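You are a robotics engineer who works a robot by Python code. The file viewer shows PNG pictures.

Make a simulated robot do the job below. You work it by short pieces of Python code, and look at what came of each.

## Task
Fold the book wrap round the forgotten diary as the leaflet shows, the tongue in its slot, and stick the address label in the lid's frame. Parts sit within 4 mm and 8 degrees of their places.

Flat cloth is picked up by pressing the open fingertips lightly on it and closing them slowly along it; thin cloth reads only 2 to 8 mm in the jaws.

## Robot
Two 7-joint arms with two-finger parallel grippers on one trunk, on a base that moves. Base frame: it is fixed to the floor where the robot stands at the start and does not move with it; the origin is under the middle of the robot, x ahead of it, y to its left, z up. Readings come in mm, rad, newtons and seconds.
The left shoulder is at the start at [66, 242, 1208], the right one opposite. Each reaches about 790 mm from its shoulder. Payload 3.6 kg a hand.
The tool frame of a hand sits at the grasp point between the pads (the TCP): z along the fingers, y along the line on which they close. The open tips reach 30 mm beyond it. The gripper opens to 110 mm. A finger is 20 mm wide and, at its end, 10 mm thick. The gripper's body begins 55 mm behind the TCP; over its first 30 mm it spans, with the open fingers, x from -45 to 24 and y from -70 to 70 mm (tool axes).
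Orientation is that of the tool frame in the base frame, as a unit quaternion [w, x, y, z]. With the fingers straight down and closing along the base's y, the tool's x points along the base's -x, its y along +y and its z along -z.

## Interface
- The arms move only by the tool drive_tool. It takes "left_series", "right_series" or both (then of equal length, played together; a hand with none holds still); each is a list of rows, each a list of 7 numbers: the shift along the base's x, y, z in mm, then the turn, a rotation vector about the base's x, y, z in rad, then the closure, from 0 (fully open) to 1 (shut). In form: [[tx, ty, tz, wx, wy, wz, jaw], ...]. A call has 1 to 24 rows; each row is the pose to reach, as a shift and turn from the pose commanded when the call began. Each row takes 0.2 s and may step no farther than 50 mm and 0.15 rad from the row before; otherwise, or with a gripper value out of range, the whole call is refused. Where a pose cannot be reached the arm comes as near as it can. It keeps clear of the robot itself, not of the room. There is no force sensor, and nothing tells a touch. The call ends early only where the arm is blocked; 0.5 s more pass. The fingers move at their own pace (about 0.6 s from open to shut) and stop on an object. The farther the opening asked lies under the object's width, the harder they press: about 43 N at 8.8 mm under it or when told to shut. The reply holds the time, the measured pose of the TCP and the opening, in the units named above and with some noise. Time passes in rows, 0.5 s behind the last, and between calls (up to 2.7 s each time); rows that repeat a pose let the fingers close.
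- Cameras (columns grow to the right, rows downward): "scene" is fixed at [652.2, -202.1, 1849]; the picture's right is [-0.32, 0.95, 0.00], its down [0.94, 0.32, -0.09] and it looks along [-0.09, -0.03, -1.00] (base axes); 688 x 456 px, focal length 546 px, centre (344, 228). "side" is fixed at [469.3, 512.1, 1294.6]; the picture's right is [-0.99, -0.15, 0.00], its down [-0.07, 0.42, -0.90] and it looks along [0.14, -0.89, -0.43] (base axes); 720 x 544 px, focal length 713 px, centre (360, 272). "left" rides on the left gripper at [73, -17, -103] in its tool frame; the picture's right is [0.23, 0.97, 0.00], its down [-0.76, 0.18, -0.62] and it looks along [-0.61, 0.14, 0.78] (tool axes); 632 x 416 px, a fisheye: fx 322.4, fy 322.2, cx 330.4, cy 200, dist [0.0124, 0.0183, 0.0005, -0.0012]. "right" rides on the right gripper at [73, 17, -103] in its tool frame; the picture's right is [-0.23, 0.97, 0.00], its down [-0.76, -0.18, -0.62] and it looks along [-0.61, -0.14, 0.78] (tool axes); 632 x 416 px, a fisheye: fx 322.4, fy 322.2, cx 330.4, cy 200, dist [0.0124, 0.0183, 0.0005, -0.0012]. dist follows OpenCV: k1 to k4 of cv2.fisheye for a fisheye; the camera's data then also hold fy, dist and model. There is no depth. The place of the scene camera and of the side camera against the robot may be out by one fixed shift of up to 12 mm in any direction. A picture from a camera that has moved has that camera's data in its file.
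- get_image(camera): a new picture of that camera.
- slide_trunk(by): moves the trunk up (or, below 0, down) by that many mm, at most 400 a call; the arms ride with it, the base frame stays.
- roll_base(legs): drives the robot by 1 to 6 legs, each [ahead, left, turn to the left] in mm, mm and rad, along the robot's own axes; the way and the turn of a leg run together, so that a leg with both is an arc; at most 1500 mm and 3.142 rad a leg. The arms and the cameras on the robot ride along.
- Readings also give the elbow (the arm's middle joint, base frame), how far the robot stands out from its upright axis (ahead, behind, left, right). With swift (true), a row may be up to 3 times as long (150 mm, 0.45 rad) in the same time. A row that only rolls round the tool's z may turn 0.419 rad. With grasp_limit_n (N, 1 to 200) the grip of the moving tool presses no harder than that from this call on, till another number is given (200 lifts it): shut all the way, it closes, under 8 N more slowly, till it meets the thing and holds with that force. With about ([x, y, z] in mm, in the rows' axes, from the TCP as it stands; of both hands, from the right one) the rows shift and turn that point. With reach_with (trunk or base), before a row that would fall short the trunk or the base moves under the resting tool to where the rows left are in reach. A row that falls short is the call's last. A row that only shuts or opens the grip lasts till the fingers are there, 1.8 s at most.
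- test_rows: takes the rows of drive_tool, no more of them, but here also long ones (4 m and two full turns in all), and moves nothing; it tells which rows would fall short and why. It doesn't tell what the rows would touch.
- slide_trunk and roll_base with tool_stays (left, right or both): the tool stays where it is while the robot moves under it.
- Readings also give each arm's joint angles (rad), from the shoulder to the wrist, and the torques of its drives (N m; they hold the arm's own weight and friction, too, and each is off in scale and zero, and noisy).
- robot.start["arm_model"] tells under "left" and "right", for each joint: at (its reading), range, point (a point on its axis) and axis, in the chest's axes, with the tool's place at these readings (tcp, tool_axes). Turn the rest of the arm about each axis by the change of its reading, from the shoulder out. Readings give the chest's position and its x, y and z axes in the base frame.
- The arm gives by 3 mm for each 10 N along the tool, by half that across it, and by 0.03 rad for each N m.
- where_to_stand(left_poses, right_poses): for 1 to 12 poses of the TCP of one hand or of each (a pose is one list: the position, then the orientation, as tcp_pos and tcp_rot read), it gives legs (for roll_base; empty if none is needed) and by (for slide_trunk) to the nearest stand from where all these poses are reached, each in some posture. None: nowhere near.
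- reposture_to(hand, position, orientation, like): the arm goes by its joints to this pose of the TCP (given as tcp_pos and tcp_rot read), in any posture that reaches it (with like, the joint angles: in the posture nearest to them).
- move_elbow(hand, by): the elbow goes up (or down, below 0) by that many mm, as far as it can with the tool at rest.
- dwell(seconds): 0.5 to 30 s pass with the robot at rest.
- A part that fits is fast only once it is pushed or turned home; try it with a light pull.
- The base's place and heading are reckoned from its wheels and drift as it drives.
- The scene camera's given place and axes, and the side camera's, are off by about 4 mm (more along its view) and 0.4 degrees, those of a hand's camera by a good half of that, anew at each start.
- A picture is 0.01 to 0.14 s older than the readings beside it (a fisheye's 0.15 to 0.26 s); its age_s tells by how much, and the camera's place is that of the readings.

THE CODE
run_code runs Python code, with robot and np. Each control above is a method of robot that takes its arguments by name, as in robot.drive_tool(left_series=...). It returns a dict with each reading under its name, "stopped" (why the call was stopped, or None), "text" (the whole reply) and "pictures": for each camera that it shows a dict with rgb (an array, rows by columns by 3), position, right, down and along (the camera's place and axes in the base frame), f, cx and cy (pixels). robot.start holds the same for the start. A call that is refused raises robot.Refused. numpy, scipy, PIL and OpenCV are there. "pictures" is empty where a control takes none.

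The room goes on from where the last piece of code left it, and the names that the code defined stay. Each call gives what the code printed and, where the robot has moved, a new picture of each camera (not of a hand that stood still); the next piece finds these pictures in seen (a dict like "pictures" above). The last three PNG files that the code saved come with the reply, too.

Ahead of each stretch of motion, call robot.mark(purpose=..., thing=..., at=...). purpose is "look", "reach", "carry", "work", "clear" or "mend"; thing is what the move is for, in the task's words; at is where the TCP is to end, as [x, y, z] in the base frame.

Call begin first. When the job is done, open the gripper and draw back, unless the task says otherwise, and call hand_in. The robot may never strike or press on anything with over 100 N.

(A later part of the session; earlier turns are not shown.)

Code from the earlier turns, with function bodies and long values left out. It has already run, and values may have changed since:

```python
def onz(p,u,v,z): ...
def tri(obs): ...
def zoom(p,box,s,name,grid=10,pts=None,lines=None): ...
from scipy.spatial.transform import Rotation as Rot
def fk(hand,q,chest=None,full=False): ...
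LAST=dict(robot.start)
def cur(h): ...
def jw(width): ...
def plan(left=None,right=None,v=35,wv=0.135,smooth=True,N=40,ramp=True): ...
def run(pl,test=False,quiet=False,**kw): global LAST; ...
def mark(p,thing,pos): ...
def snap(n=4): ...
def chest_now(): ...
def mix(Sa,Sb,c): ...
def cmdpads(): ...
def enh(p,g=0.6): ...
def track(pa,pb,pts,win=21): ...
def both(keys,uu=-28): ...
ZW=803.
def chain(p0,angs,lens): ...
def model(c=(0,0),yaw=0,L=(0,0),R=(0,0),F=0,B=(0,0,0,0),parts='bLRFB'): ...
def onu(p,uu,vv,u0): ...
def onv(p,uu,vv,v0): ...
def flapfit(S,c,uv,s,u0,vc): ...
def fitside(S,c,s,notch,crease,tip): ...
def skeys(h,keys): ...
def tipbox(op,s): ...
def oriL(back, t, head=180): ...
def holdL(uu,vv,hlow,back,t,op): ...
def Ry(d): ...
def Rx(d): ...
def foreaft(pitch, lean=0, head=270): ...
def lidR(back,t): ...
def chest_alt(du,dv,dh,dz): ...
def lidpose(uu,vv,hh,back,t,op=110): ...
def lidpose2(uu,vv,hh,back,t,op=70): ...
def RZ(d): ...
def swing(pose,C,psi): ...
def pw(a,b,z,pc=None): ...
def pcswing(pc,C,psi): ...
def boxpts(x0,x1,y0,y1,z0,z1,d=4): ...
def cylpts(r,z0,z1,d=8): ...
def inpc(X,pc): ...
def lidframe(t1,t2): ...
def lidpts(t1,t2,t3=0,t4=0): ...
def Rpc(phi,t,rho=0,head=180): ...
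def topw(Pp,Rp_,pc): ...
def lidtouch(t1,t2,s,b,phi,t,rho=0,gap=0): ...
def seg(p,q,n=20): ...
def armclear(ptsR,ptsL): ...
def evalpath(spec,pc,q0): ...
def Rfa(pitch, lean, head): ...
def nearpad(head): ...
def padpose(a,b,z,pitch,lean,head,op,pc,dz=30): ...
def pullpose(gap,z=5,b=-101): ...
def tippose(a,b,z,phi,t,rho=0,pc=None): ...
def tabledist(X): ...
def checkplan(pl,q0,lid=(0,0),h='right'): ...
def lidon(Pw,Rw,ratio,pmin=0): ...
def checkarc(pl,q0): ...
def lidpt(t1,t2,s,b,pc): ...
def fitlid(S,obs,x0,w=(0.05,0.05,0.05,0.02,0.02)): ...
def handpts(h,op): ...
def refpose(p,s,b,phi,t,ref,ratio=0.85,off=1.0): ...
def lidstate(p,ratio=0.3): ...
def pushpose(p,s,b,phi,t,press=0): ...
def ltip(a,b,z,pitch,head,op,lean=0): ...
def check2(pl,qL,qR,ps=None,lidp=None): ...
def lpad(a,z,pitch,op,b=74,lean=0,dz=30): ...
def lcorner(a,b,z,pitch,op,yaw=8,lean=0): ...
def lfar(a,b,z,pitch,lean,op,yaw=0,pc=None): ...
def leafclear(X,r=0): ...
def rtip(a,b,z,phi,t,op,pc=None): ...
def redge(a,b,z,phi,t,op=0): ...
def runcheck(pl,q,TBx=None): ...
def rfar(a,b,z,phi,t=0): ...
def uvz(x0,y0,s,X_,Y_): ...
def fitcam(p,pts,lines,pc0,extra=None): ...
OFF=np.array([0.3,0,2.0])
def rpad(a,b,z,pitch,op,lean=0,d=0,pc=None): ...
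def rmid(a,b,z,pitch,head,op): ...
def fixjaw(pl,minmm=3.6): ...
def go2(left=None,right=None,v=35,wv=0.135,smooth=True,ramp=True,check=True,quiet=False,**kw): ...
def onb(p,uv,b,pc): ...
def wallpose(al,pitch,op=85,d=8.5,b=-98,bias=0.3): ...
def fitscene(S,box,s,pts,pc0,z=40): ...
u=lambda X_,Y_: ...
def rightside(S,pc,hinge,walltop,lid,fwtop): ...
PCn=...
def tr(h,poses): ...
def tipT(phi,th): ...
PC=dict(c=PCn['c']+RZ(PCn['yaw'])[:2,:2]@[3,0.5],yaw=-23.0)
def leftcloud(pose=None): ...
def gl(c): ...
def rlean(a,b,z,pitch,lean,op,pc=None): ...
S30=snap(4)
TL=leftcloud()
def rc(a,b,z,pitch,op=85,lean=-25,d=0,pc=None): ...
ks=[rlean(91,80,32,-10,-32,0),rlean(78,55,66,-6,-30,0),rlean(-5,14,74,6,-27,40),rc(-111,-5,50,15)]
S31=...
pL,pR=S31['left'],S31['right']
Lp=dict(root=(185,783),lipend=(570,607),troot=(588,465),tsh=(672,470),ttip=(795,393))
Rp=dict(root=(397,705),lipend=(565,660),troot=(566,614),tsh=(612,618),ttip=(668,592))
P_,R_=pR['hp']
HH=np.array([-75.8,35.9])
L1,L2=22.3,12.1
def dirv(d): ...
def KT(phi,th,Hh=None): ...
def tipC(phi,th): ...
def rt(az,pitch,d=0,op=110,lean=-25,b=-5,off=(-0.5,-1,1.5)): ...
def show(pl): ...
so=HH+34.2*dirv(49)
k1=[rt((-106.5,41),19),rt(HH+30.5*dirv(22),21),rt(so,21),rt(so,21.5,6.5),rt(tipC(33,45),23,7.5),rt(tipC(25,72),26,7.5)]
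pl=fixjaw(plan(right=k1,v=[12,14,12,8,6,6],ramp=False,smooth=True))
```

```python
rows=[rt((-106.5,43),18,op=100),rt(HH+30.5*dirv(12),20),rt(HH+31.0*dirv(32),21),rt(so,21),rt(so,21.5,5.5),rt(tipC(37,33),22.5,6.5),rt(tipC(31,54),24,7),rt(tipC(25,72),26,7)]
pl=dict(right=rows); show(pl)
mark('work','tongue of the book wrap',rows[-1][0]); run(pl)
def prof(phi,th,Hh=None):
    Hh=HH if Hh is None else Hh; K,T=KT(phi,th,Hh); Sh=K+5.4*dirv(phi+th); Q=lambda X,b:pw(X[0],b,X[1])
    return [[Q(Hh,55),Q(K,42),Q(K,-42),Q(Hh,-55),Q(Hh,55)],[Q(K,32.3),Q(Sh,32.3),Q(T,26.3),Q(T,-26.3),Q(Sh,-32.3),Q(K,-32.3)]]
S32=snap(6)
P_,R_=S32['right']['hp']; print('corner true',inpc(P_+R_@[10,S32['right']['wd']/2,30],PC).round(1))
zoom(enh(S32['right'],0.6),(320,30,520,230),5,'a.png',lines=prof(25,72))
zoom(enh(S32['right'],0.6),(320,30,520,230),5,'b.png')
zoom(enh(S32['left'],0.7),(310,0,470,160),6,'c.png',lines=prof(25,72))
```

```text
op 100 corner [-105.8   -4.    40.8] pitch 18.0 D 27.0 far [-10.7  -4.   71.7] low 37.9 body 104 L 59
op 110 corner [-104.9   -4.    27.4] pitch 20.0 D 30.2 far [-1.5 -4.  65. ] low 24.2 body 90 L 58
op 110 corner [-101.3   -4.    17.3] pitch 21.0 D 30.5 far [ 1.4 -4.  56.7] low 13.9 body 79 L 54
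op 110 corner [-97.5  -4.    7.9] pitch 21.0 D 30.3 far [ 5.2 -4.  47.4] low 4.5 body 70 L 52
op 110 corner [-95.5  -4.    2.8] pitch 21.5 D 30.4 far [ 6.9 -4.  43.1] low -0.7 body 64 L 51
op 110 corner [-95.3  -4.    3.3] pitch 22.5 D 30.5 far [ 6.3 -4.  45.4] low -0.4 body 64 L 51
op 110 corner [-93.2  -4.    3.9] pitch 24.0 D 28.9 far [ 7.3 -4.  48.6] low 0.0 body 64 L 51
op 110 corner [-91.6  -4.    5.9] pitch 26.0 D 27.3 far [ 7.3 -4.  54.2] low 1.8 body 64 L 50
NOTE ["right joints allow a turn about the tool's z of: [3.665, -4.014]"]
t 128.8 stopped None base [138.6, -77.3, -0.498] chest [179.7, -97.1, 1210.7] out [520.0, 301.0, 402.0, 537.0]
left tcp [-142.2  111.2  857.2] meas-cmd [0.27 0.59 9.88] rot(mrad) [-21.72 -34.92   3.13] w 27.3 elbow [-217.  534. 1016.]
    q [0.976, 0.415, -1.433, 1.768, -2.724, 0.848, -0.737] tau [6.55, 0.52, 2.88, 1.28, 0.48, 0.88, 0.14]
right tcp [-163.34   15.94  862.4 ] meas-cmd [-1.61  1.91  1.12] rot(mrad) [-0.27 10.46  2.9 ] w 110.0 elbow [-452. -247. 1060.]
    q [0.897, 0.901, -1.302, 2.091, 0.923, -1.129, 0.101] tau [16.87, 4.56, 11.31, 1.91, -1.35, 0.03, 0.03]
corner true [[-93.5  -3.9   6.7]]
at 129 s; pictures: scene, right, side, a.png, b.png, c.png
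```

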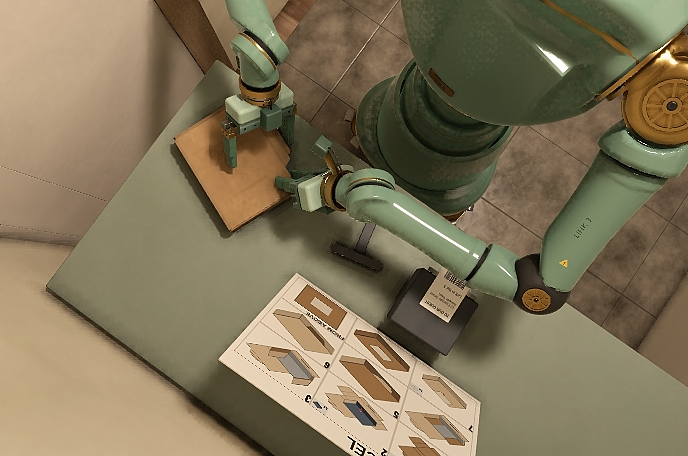

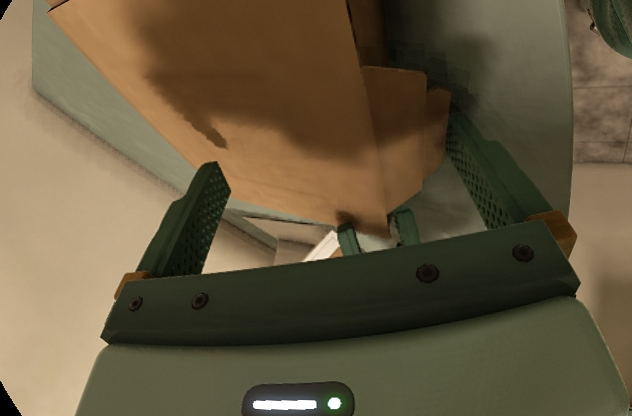

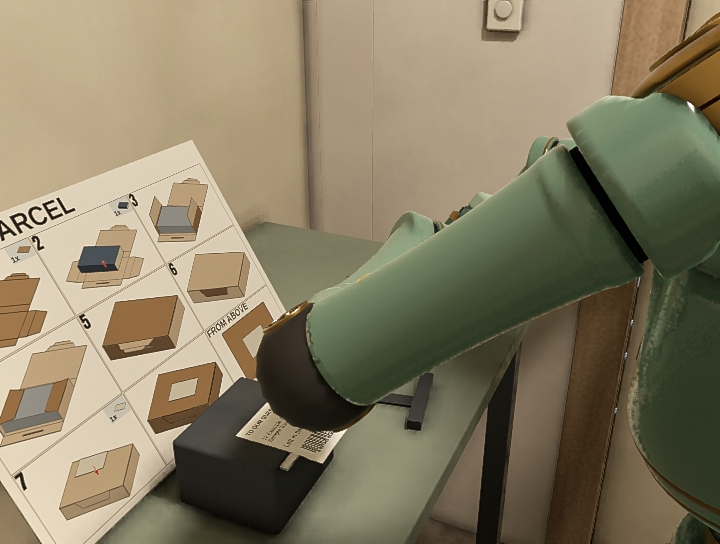

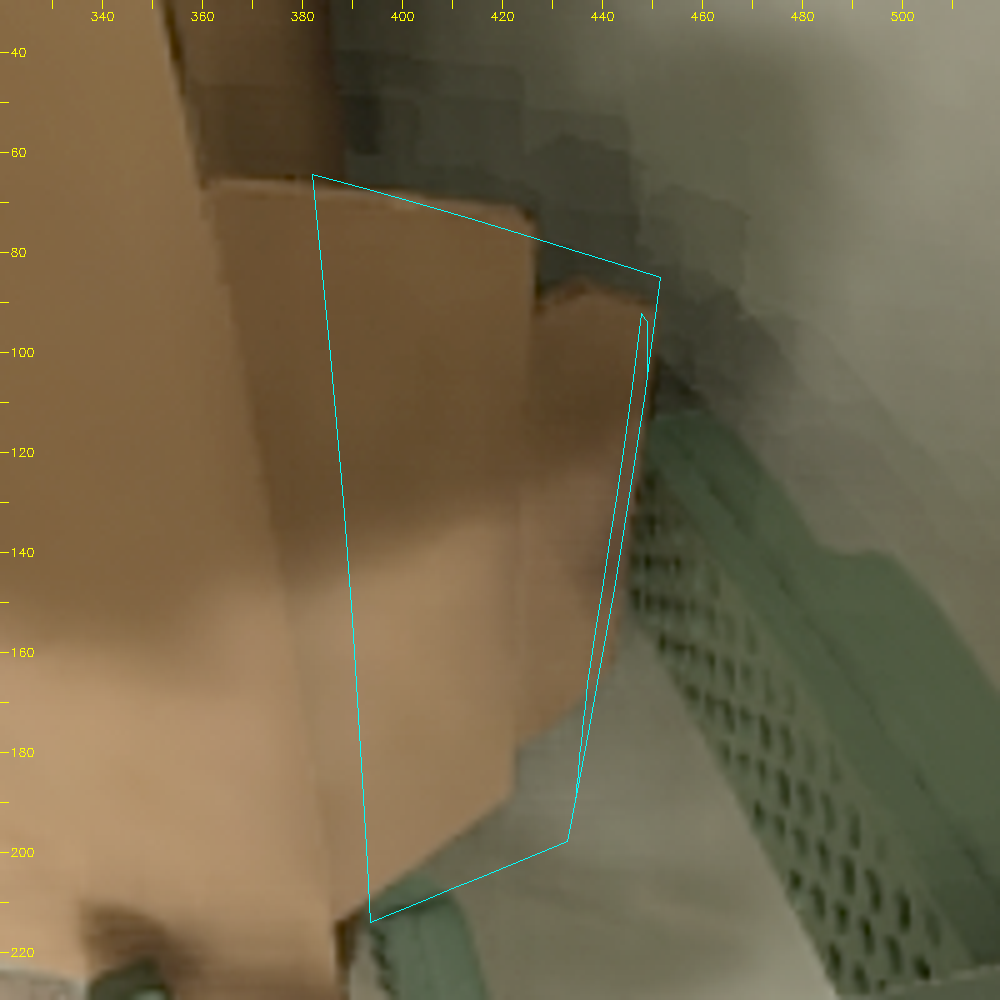

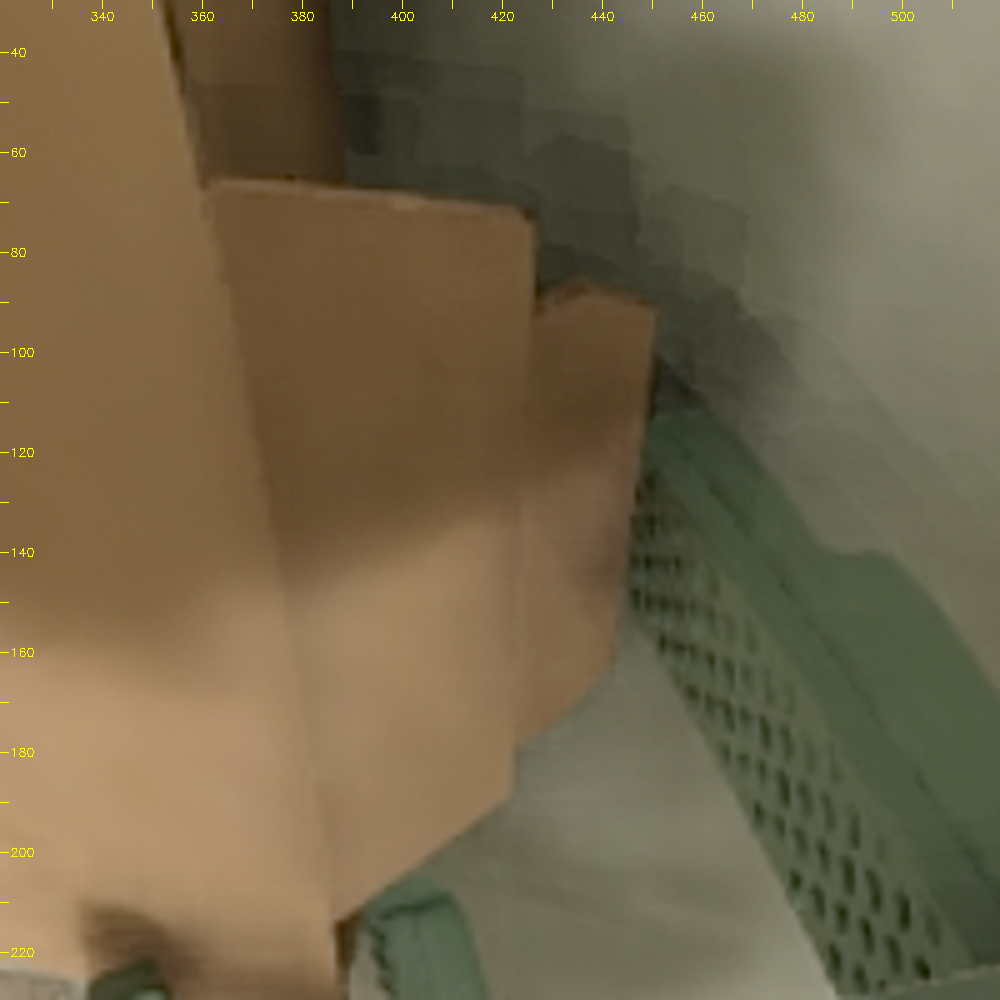

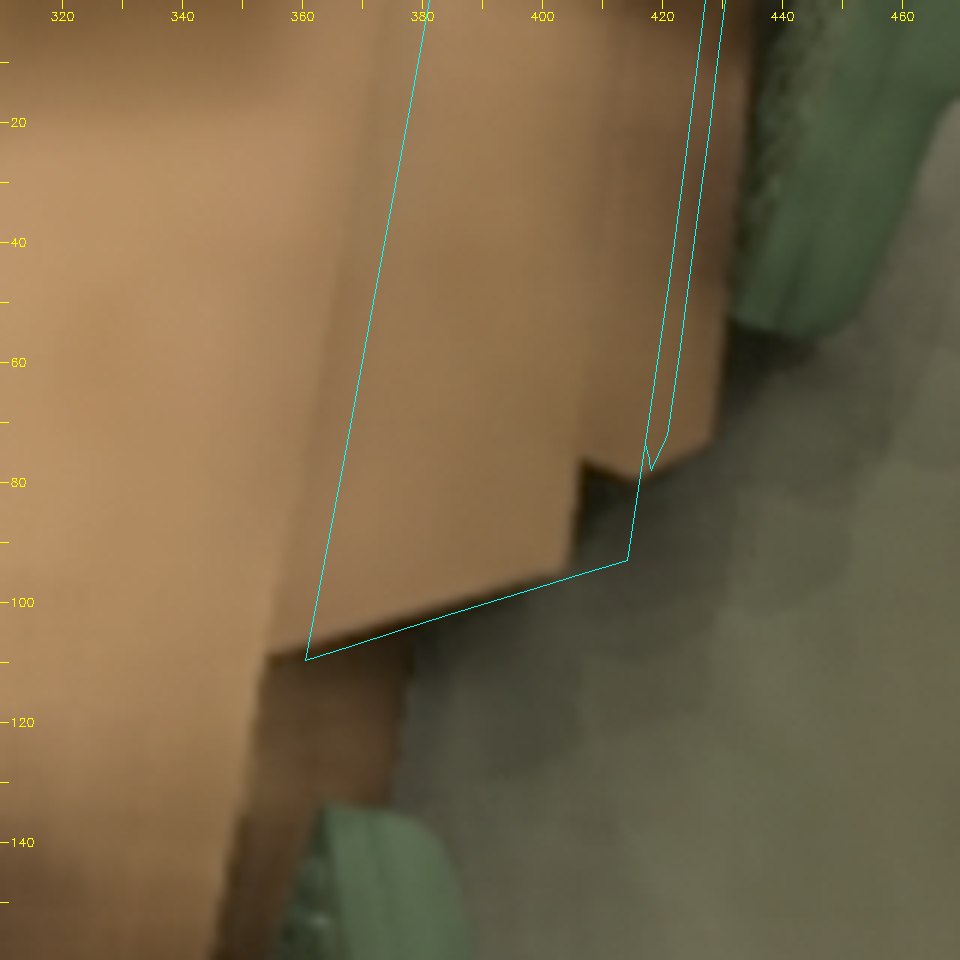

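```python
pL,pR=S32['left'],S32['right']
def trip(S,bl,Lp,br,Rp,pc=None):
    out={}
    for k_ in Lp:
        X,e=tri([(S['left'],*uvz(*bl,*Lp[k_])),(S['right'],*uvz(*br,*Rp[k_]))]); out[k_]=X; print(k_,inpc(X,pc or PC)[0].round(1),np.round(e,1).tolist())
    return out
X=trip(S32,(310,0,6),dict(root=(268,657),lipend=(565,570),troot=(582,458),tsh=(640,478),ttip=(712,440)),(320,30,5),dict(root=(335,922),lipend=(513,793),troot=(516,745),tsh=(560,724),ttip=(613,660)))
for k_,XY,b_ in [('root',(205,190),-55),('lipend',(533,215),-42),('troot',(537,315),-32.3),('tsh',(585,288),-32.3),('ttip',(655,305),-26.3)]: print(k_,onb(pR,uvz(320,30,5,*XY),b_,PC).round(1))
zoom(S32['scene'],(160,85,310,250),6,'a.png',lines=model(PCn['c'],PCn['yaw'],L=(90,90),R=(85,95),F=90,B=(90,90,0,0),parts='B'))
zoom(mix(S31,S32,'left'),(130,0,460,250),3,'b.png')
zoom(enh(pR,0.6),(405,60,465,120),14,'c.png')
P_,R_=pL['hp']; op=pL['wd']
print('true far',inpc(P_+R_@[-10,-op/2,30],PC)[0].round(2),'near',inpc(P_+R_@[-10,op/2,30],PC)[0].round(2))
```

```text
root [-72.4  55.2  36.7] [[-1.4, -0.2], [1.1, -0.2]]
lipend [-89.4  41.8  22.2] [[-1.1, -0.1], [1.0, -0.0]]
troot [-89.2  31.9  21.7] [[-1.2, -0.1], [1.1, -0.1]]
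tsh [-93.2  31.9  18. ] [[-1.1, -0.1], [1.0, -0.0]]
ttip [-97.4  25.8  12.7] [[-1.2, -0.1], [1.1, 0.0]]
root [-70.  -55.   38.3]
lipend [-86.9 -42.   22.5]
troot [-87.5 -32.3  22.5]
tsh [-90.4 -32.3  18.9]
ttip [-95.5 -26.3  13.3]
true far [-47.6   80.73  36.8 ] near [-70.15  80.52  21.41]
at 129 s; pictures: a.png, b.png, c.png
```

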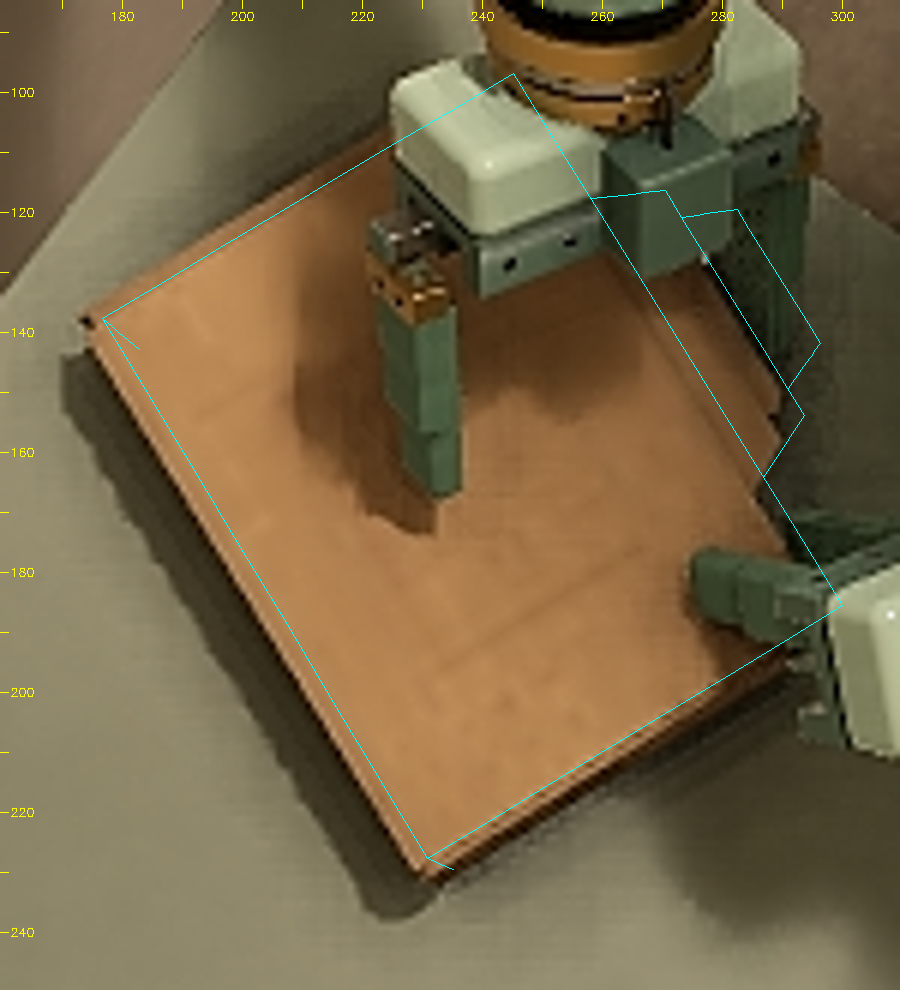

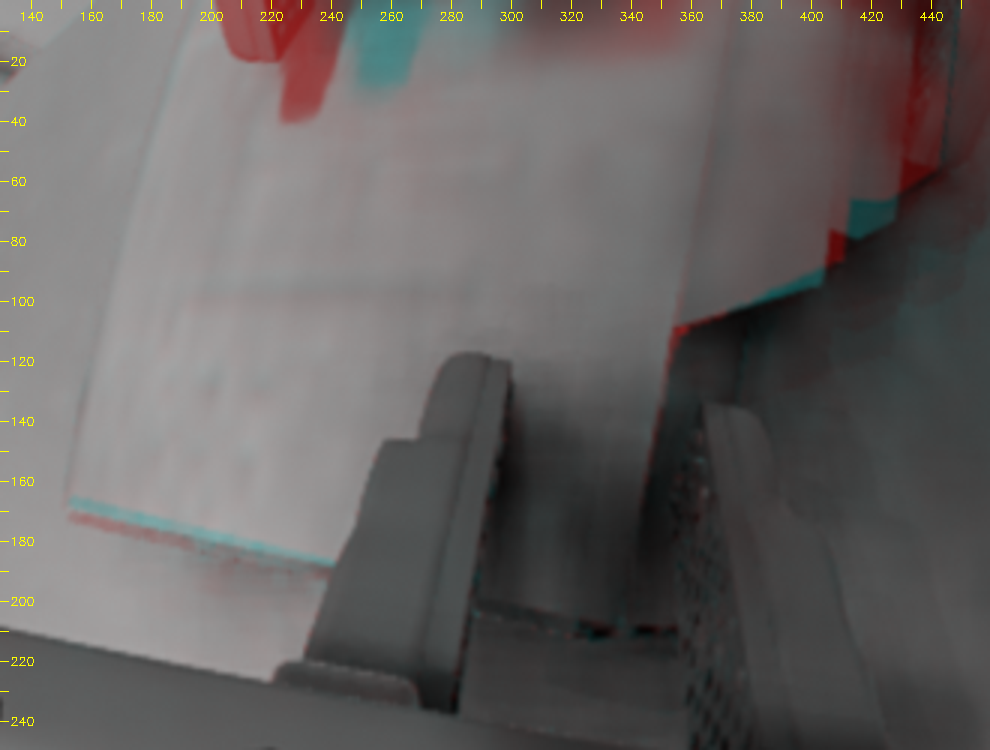

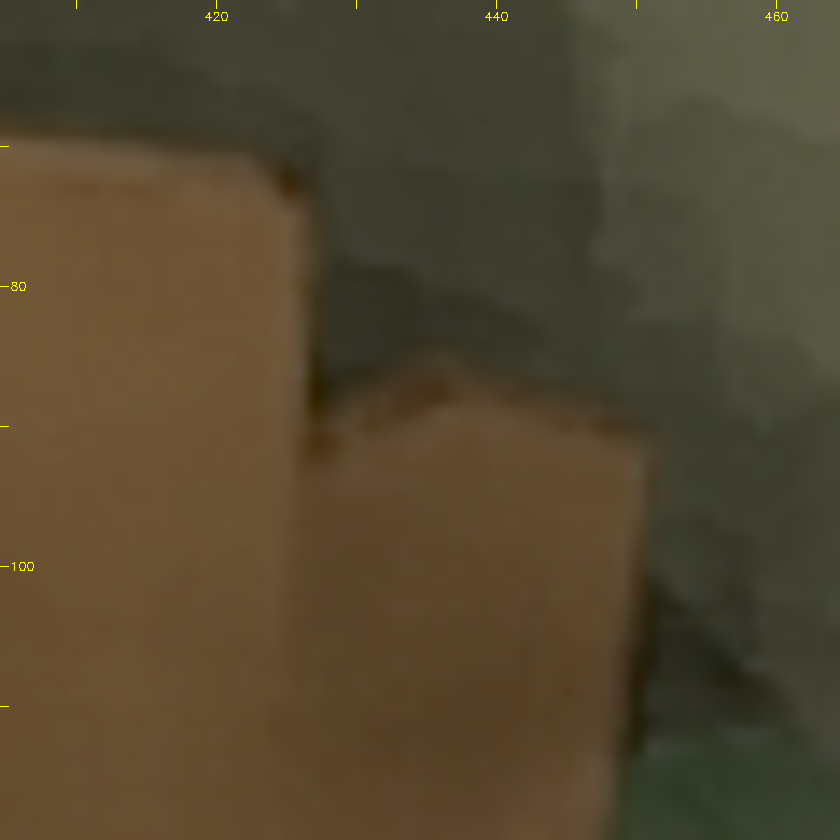

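```python
Sx=snap(16)
zoom(Sx['side'],(90,235,270,375),7,'a.png',grid=0)
zoom(Sx['side'],(40,340,240,530),5,'b.png',grid=0)
zoom(Sx['scene'],(215,265,400,440),6,'c.png',grid=0)
```

```text
at 129 s; pictures: a.png, b.png, c.png
```

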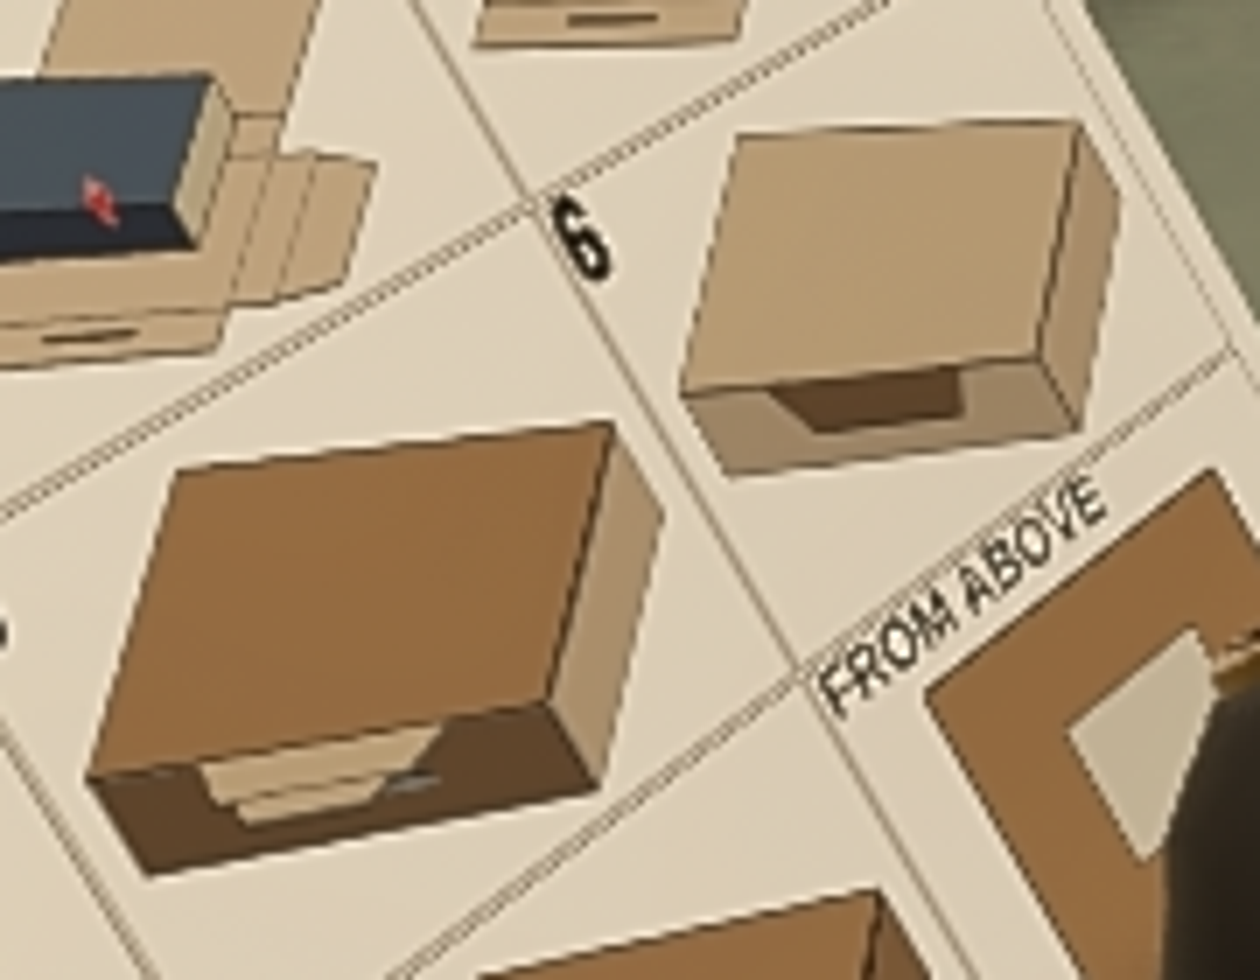

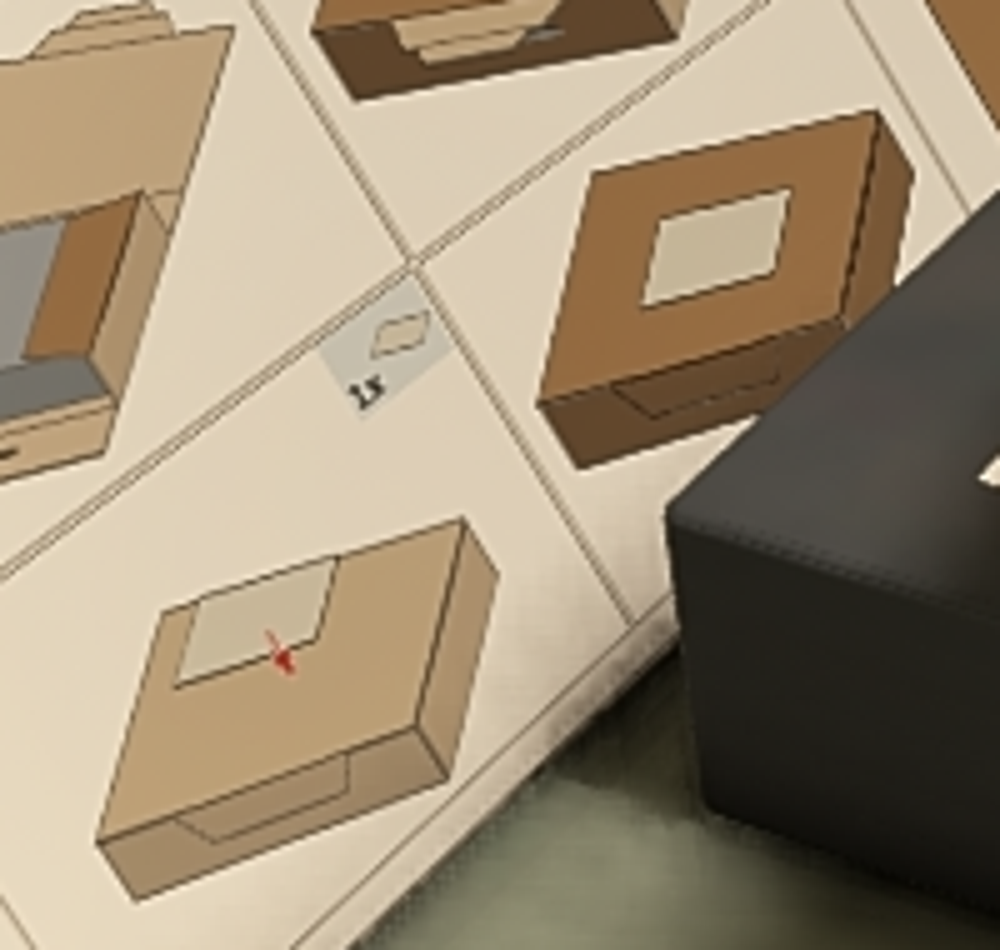

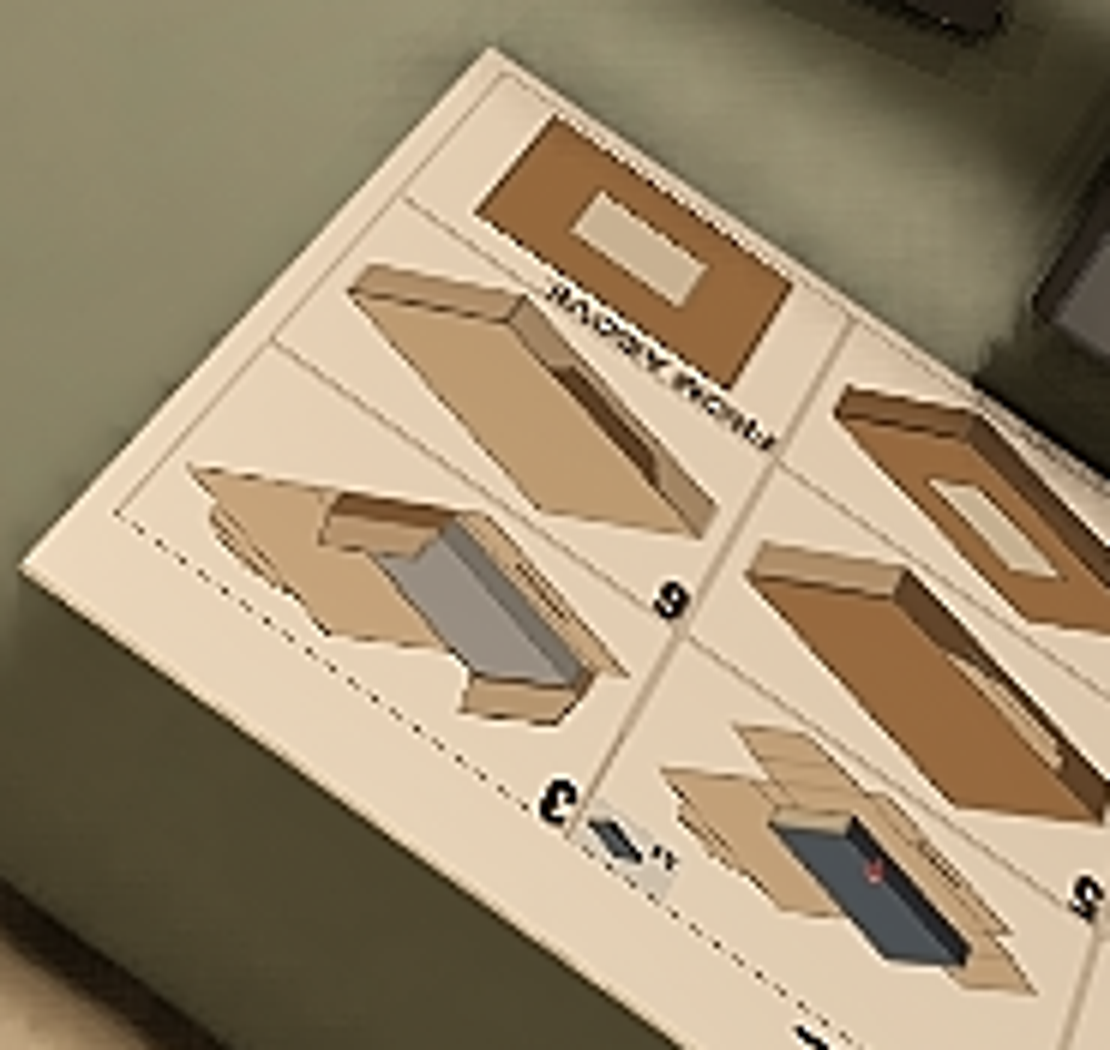

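```python
PC32=dict(PC)
# new frame: hinge H stays at a=-75.8
Hw=pw(-71.75,0,0); yaw_=PC['yaw']+1.25
PC=dict(c=Hw[:2]-(RZ(yaw_)@[-75.8,0.3,0])[:2],yaw=yaw_); print(PC)
for k_ in X: print(k_,inpc(X[k_],PC)[0].round(1))
P_,R_=S32['right']['hp']; Nc=inpc(P_+R_@[10,55,30],PC)[0]; print('corner',Nc.round(1),'cmd',inpc(cur('right')[0]+cur('right')[1]@[10,55,30],PC)[0].round(1))
def pinch(C,p,d,op,F=(0,0),G=(0,0),lean=-25,b=-4,off=(-0.7,0,1.4),jawk=4.9):
    """true pose: tongue tip C on near pad, d above its lowest corner; F on the tongue, G of the lid on the far tip (a,z) -> commanded pose"""
    R_=Rfa(p,lean,270); pr=np.radians(p); n=np.array([np.cos(pr),0,np.sin(pr)]); t=np.array([np.sin(pr),0,-np.cos(pr)])
    N=np.array([C[0],b,C[1]])+d*t; P_=N-R_@[10,op/2,30]; Fc=N+op*n; Cc=np.array([C[0],b+5,C[1]])
    f1=-np.array([F[0],0,F[1]]); f2=np.array([G[0],0,G[1]]); f=f1+f2; z=R_[:,2]
    dP=0.15*f+0.15*(f@z)*z; dth=3e-5*(np.cross(Cc-P_,f1)+np.cross(Fc-P_,f2))
    fj=(-f1@n+f2@n)/2
    Rc=Rot.from_rotvec(-dth).as_matrix()@R_
    return (*topw(P_-dP-np.array(off),Rc,PC),jw(min(110,op-(fj/jawk if jawk else 0))))
def solve_pinch(C,d,af,zl=36.1):
    v=np.array([af,zl])-C; r=np.linalg.norm(v); p=np.degrees(np.arctan2(v[1],v[0])+np.arcsin(d/r)); return p,np.sqrt(r*r-d*d)
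C0=Nc[[0,2]]+7*np.array([-np.sin(np.radians(26)),np.cos(np.radians(26))]); print('C0',C0.round(1))
rowsA=[pinch(C0,p_,7,110,F=(6,3),jawk=0,b=Nc[1]) for p_ in (22.5,19,16.3)]+[pinch(C0,15.7,7,110,F=(6,3),G=(0,g),jawk=0,b=Nc[1]) for g in (14,30)]
show(dict(right=rowsA)); run(dict(right=rowsA),test=True)
print(np.abs(S32['right']['rgb'].astype(float)-Sx['right']['rgb'])[60:200,340:470].mean(),np.abs(S32['right']['rgb'].astype(float)-Sx['right']['rgb'])[300:400,200:400].mean())
```

```text
{'c': array([-103.07,   -1.13]), 'yaw': -21.75}
root [-75.3  55.5  36.7]
lipend [-92.6  42.5  22.2]
troot [-92.5  32.6  21.7]
tsh [-96.5  32.6  18. ]
ttip [-100.9   26.6   12.7]
corner [-97.7  -3.1   6.7] cmd [-95.7  -3.3   5.9]
C0 [-100.7   13. ]
op 110 corner [-96.3  -3.    5.4] pitch 22.7 D 30.6 far [ 5.2 -3.2 48. ] low 1.8 body 66 L 50
op 110 corner [-96.7  -3.    5.4] pitch 19.2 D 29.8 far [ 7.2 -3.2 41.5] low 2.2 body 69 L 50
op 110 corner [-97.1  -3.1   5.3] pitch 16.5 D 29.1 far [ 8.4 -3.2 36.5] low 2.6 body 70 L 50
op 110 corner [-97.9  -2.3   2.8] pitch 14.4 D 29.6 far [ 8.7 -2.5 30.1] low 0.4 body 69 L 50
op 110 corner [-98.6  -1.5  -0.1] pitch 12.7 D 30.2 far [ 8.7 -1.6 24. ] low -2.2 body 67 L 50
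test 5 rows: every row is in reach
0.2905128205128205 0.3145833333333333
at 129 s; pictures: scene, side
```

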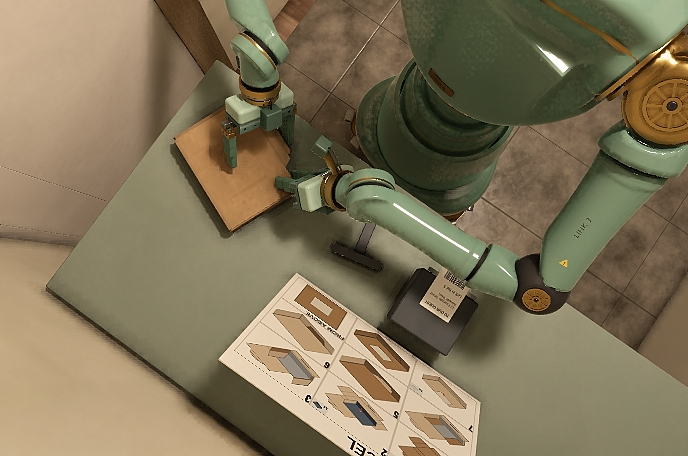

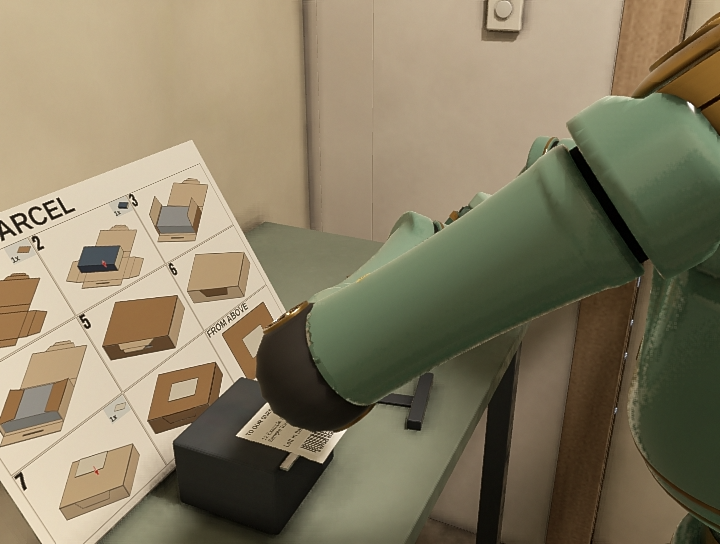

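```python
def tforce(h,tau0,r=None):
    r=r or LAST; q=np.array(r[h+'_joint angles']); c=chest_now(); P0=fk(h,q,c)[0]
    J=np.array([(fk(h,q+1e-4*np.eye(7)[i],c)[0]-P0)/1e-4 for i in range(7)])/1000
    f=-np.linalg.lstsq(J,np.array(r[h+'_joint torques'])-tau0,rcond=None)[0]; return RZ(PC['yaw']).T@f
tauR=np.array(LAST['right_joint torques']); tauL=np.array(LAST['left_joint torques'])
mark('work','tongue of the book wrap',rowsA[-1][0]); run(dict(right=rowsA))
print('dF on right',tforce('right',tauR).round(1),'left',tforce('left',tauL).round(1))
def st(S):
    P_,R_=S['right']['hp']; w_=S['right']['wd']; n=(RZ(PC['yaw']).T@R_)@[0,-1,0]
    print('R near',inpc(P_+R_@[10,w_/2,30],PC)[0].round(1),'far',inpc(P_+R_@[10,-w_/2,30],PC)[0].round(1),'pitch %.1f op %.1f'%(np.degrees(np.arctan2(n[2],n[0])),w_))
    P_,R_=S['left']['hp']; w_=S['left']['wd']
    print('L far',inpc(P_+R_@[-10,-w_/2,30],PC)[0].round(1),'near',inpc(P_+R_@[-10,w_/2,30],PC)[0].round(1))
S33=snap(6); st(S33)
zoom(enh(S33['right'],0.6),(320,30,520,230),5,'a.png',lines=prof(42,7))
zoom(enh(S33['left'],0.7),(310,0,470,160),6,'b.png')
zoom(mix(S32,S33,'left'),(130,0,460,250),3,'c.png')
```

```text
NOTE ["right joints allow a turn about the tool's z of: [3.142, -2.967]"]
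t 130.3 stopped None base [138.4, -77.3, -0.498] chest [177.7, -97.3, 1211.4] out [528.0, 301.0, 402.0, 531.0]
left tcp [-142.45  111.34  857.3 ] meas-cmd [0.02 0.73 9.98] rot(mrad) [-22.8  -36.65   6.51] w 27.3 elbow [-217.  534. 1016.]
    q [0.974, 0.415, -1.433, 1.766, -2.724, 0.846, -0.737] tau [7.62, -0.07, 2.54, 1.8, 0.66, 0.89, 0.1]
right tcp [-156.06   13.2   855.8 ] meas-cmd [-2.92 -0.14 10.18] rot(mrad) [-18.1  -50.06   9.45] w 110.1 elbow [-430. -244. 1070.]
    q [0.984, 0.871, -1.323, 1.96, 1.232, -1.117, -0.056] tau [7.88, 2.59, 3.68, -0.91, 1.17, 0.46, 1.05]
dF on right [ 1.3 -6.4 22.8] left [ 0.4  0.4 -1.3]
R near [-98.1  -3.1   7.3] far [ 7.8 -2.4 37. ] pitch 15.7 op 110.1
L far [-50.6  80.1  36.9] near [-73.1  80.4  21.5]
at 130 s; pictures: scene, right, side, a.png, b.png, c.png
```

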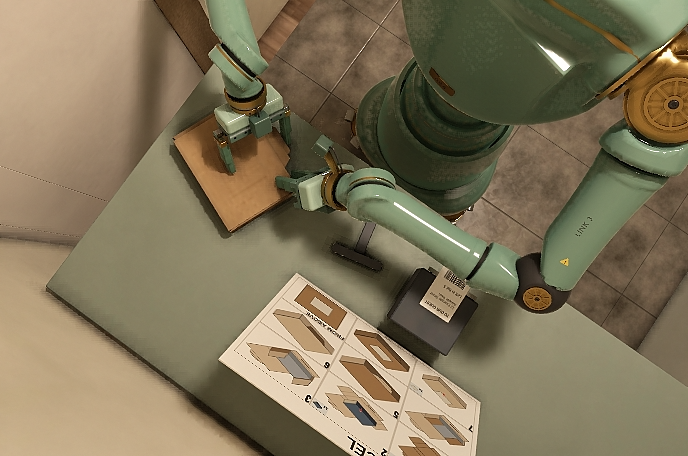

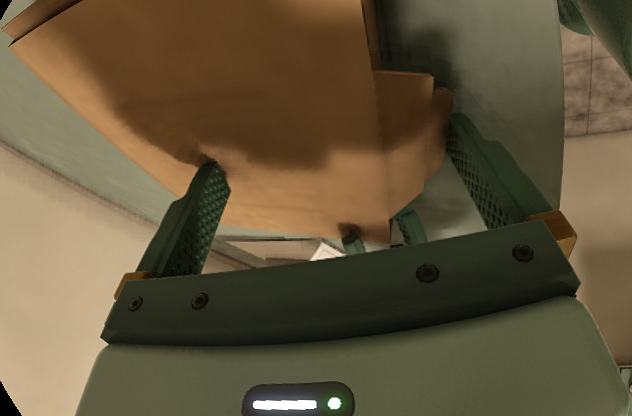

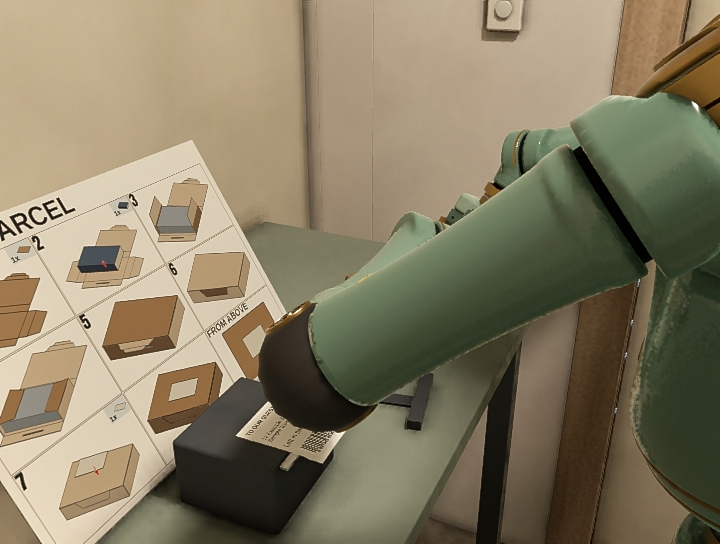

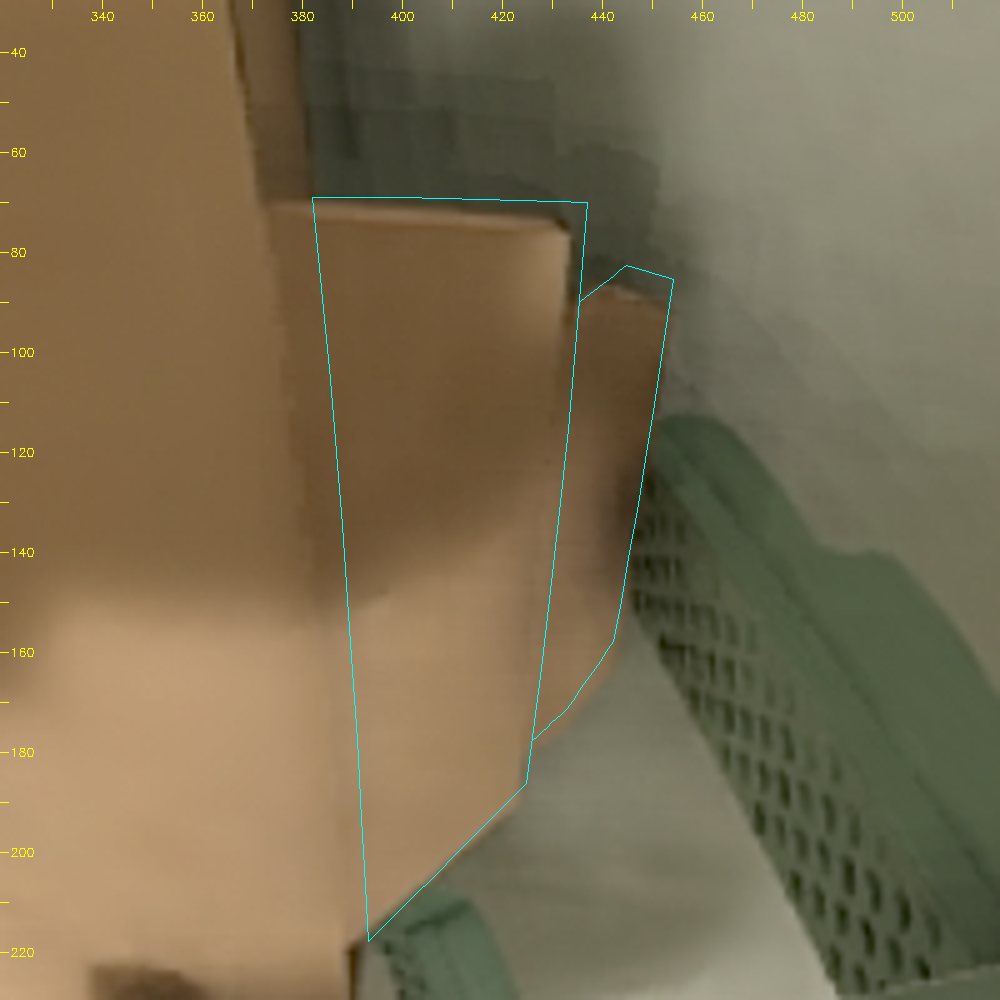

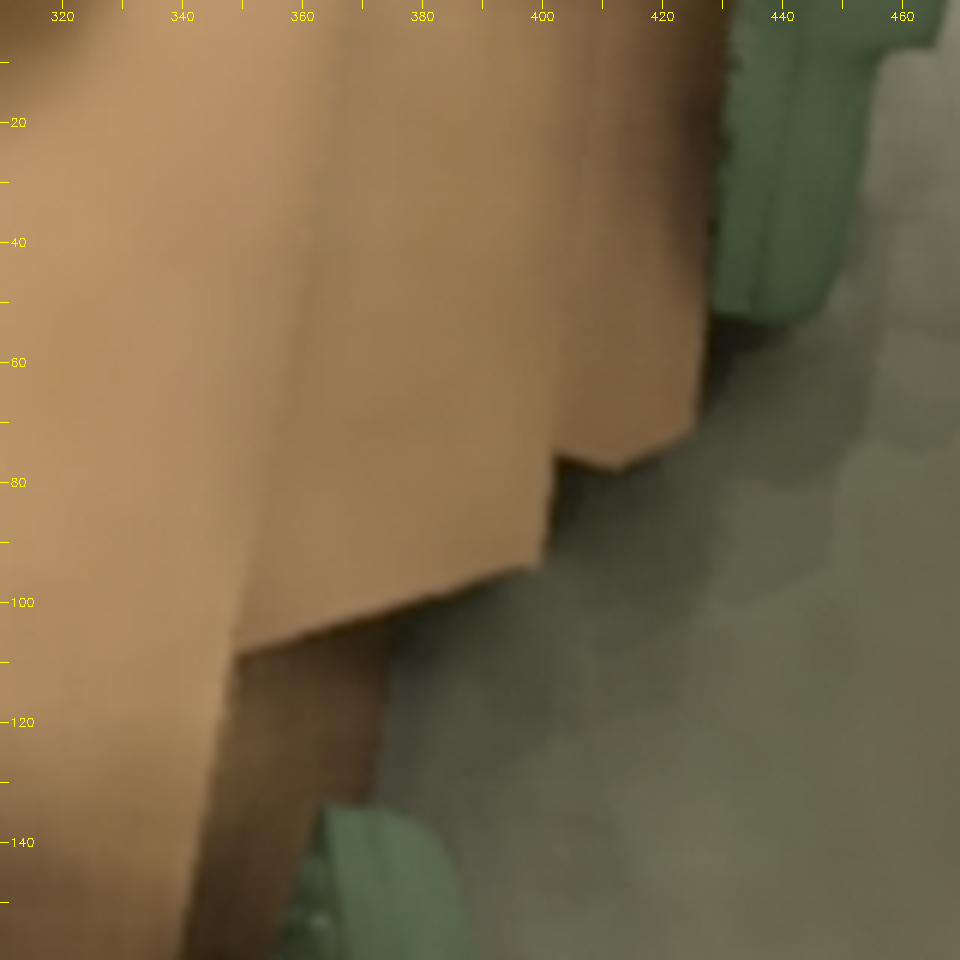

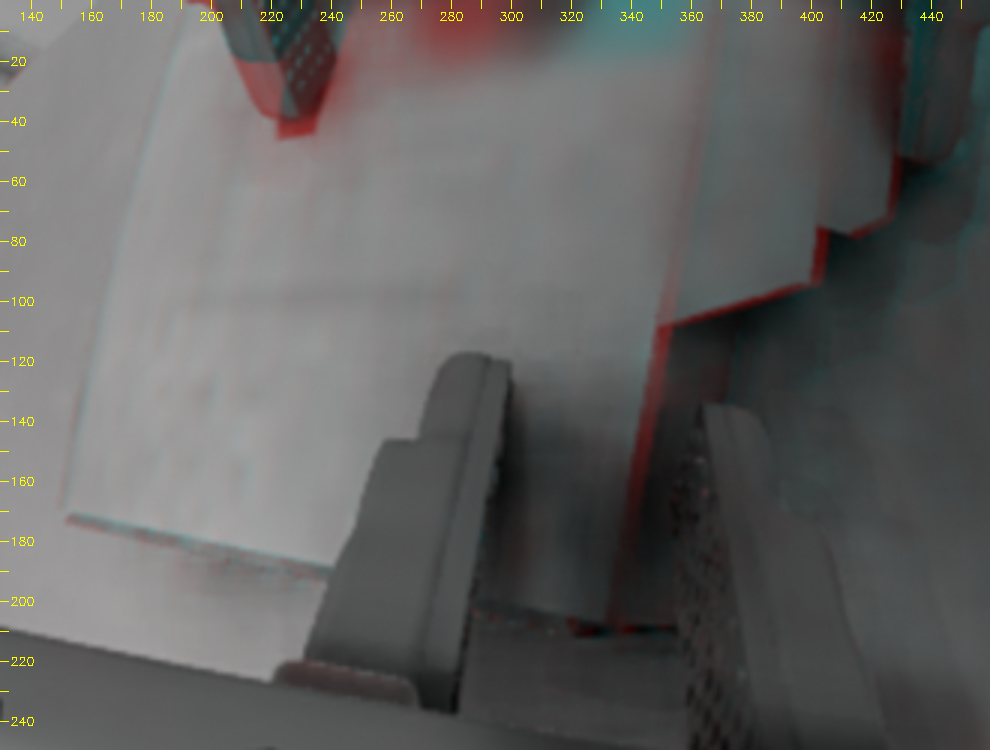

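```python
pL,pR=S33['left'],S33['right']
X=trip(S33,(310,0,6),dict(root=(235,655),lipend=(542,567),troot=(556,452),tsh=(615,470),ttip=(695,430)),(320,30,5),dict(root=(345,946),lipend=(518,805),troot=(524,750),tsh=(570,715),ttip=(618,650)))
for k_,XY,b_ in [('root',(268,212),-55),('lipend',(568,232),-42),('tsh',(615,292),-32.3),('ttip',(672,305),-26.3)]: print(k_,onb(pR,uvz(320,30,5,*XY),b_,PC).round(1))
print('hinge R',[inpc(onz(pR,*uvz(320,30,5,*XY),ZW-3.5),PC)[0].round(1) for XY in [(300,10),(311,190)]],'L',[inpc(onz(pL,*uvz(310,0,6,*XY),ZW-3.5),PC)[0].round(1) for XY in [(392,625),(373,790)]])
print('lid edge R',[inpc(onz(pR,*uvz(320,30,5,*XY),ZW+36.8),PC)[0].round(1) for XY in [(230,10),(255,190)]])
print(inpc(pR['position'],PC))
zoom(enh(pR,0.5),(345,0,405,80),12,'a.png')
zoom(enh(pL,0.5),(310,100,390,220),8,'b.png')
zoom(S33['scene'],(160,85,310,250),6,'c.png')
```

```text
root [-73.6  55.1  36.6] [[-0.7, -0.1], [0.5, -0.2]]
lipend [-91.9  42.4  23.5] [[-0.7, 0.0], [0.6, -0.1]]
troot [-91.6  32.   22.3] [[-0.1, 0.0], [0.1, -0.0]]
tsh [-95.9  31.6  18.1] [[0.8, -0.0], [-0.7, 0.1]]
ttip [-100.7   25.6   13.4] [[0.1, -0.0], [-0.1, 0.0]]
root [-73.4 -55.   37.2]
lipend [-91.  -42.   24.1]
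tsh [-95.  -32.3  19.8]
ttip [-100.1  -26.3   14.7]
hinge R [array([-70.8, -40.3,  -3.5]), array([-70.1, -20.6,  -3.5])] L [array([-70.1,  39.6,  -3.5]), array([-70.9,  55.9,  -3.5])]
lid edge R [array([-72.8, -68.8,  36.8]), array([-72.8, -56.3,  36.8])]
[[ -85.81 -117.19  105.49]]
at 130 s; pictures: a.png, b.png, c.png
```

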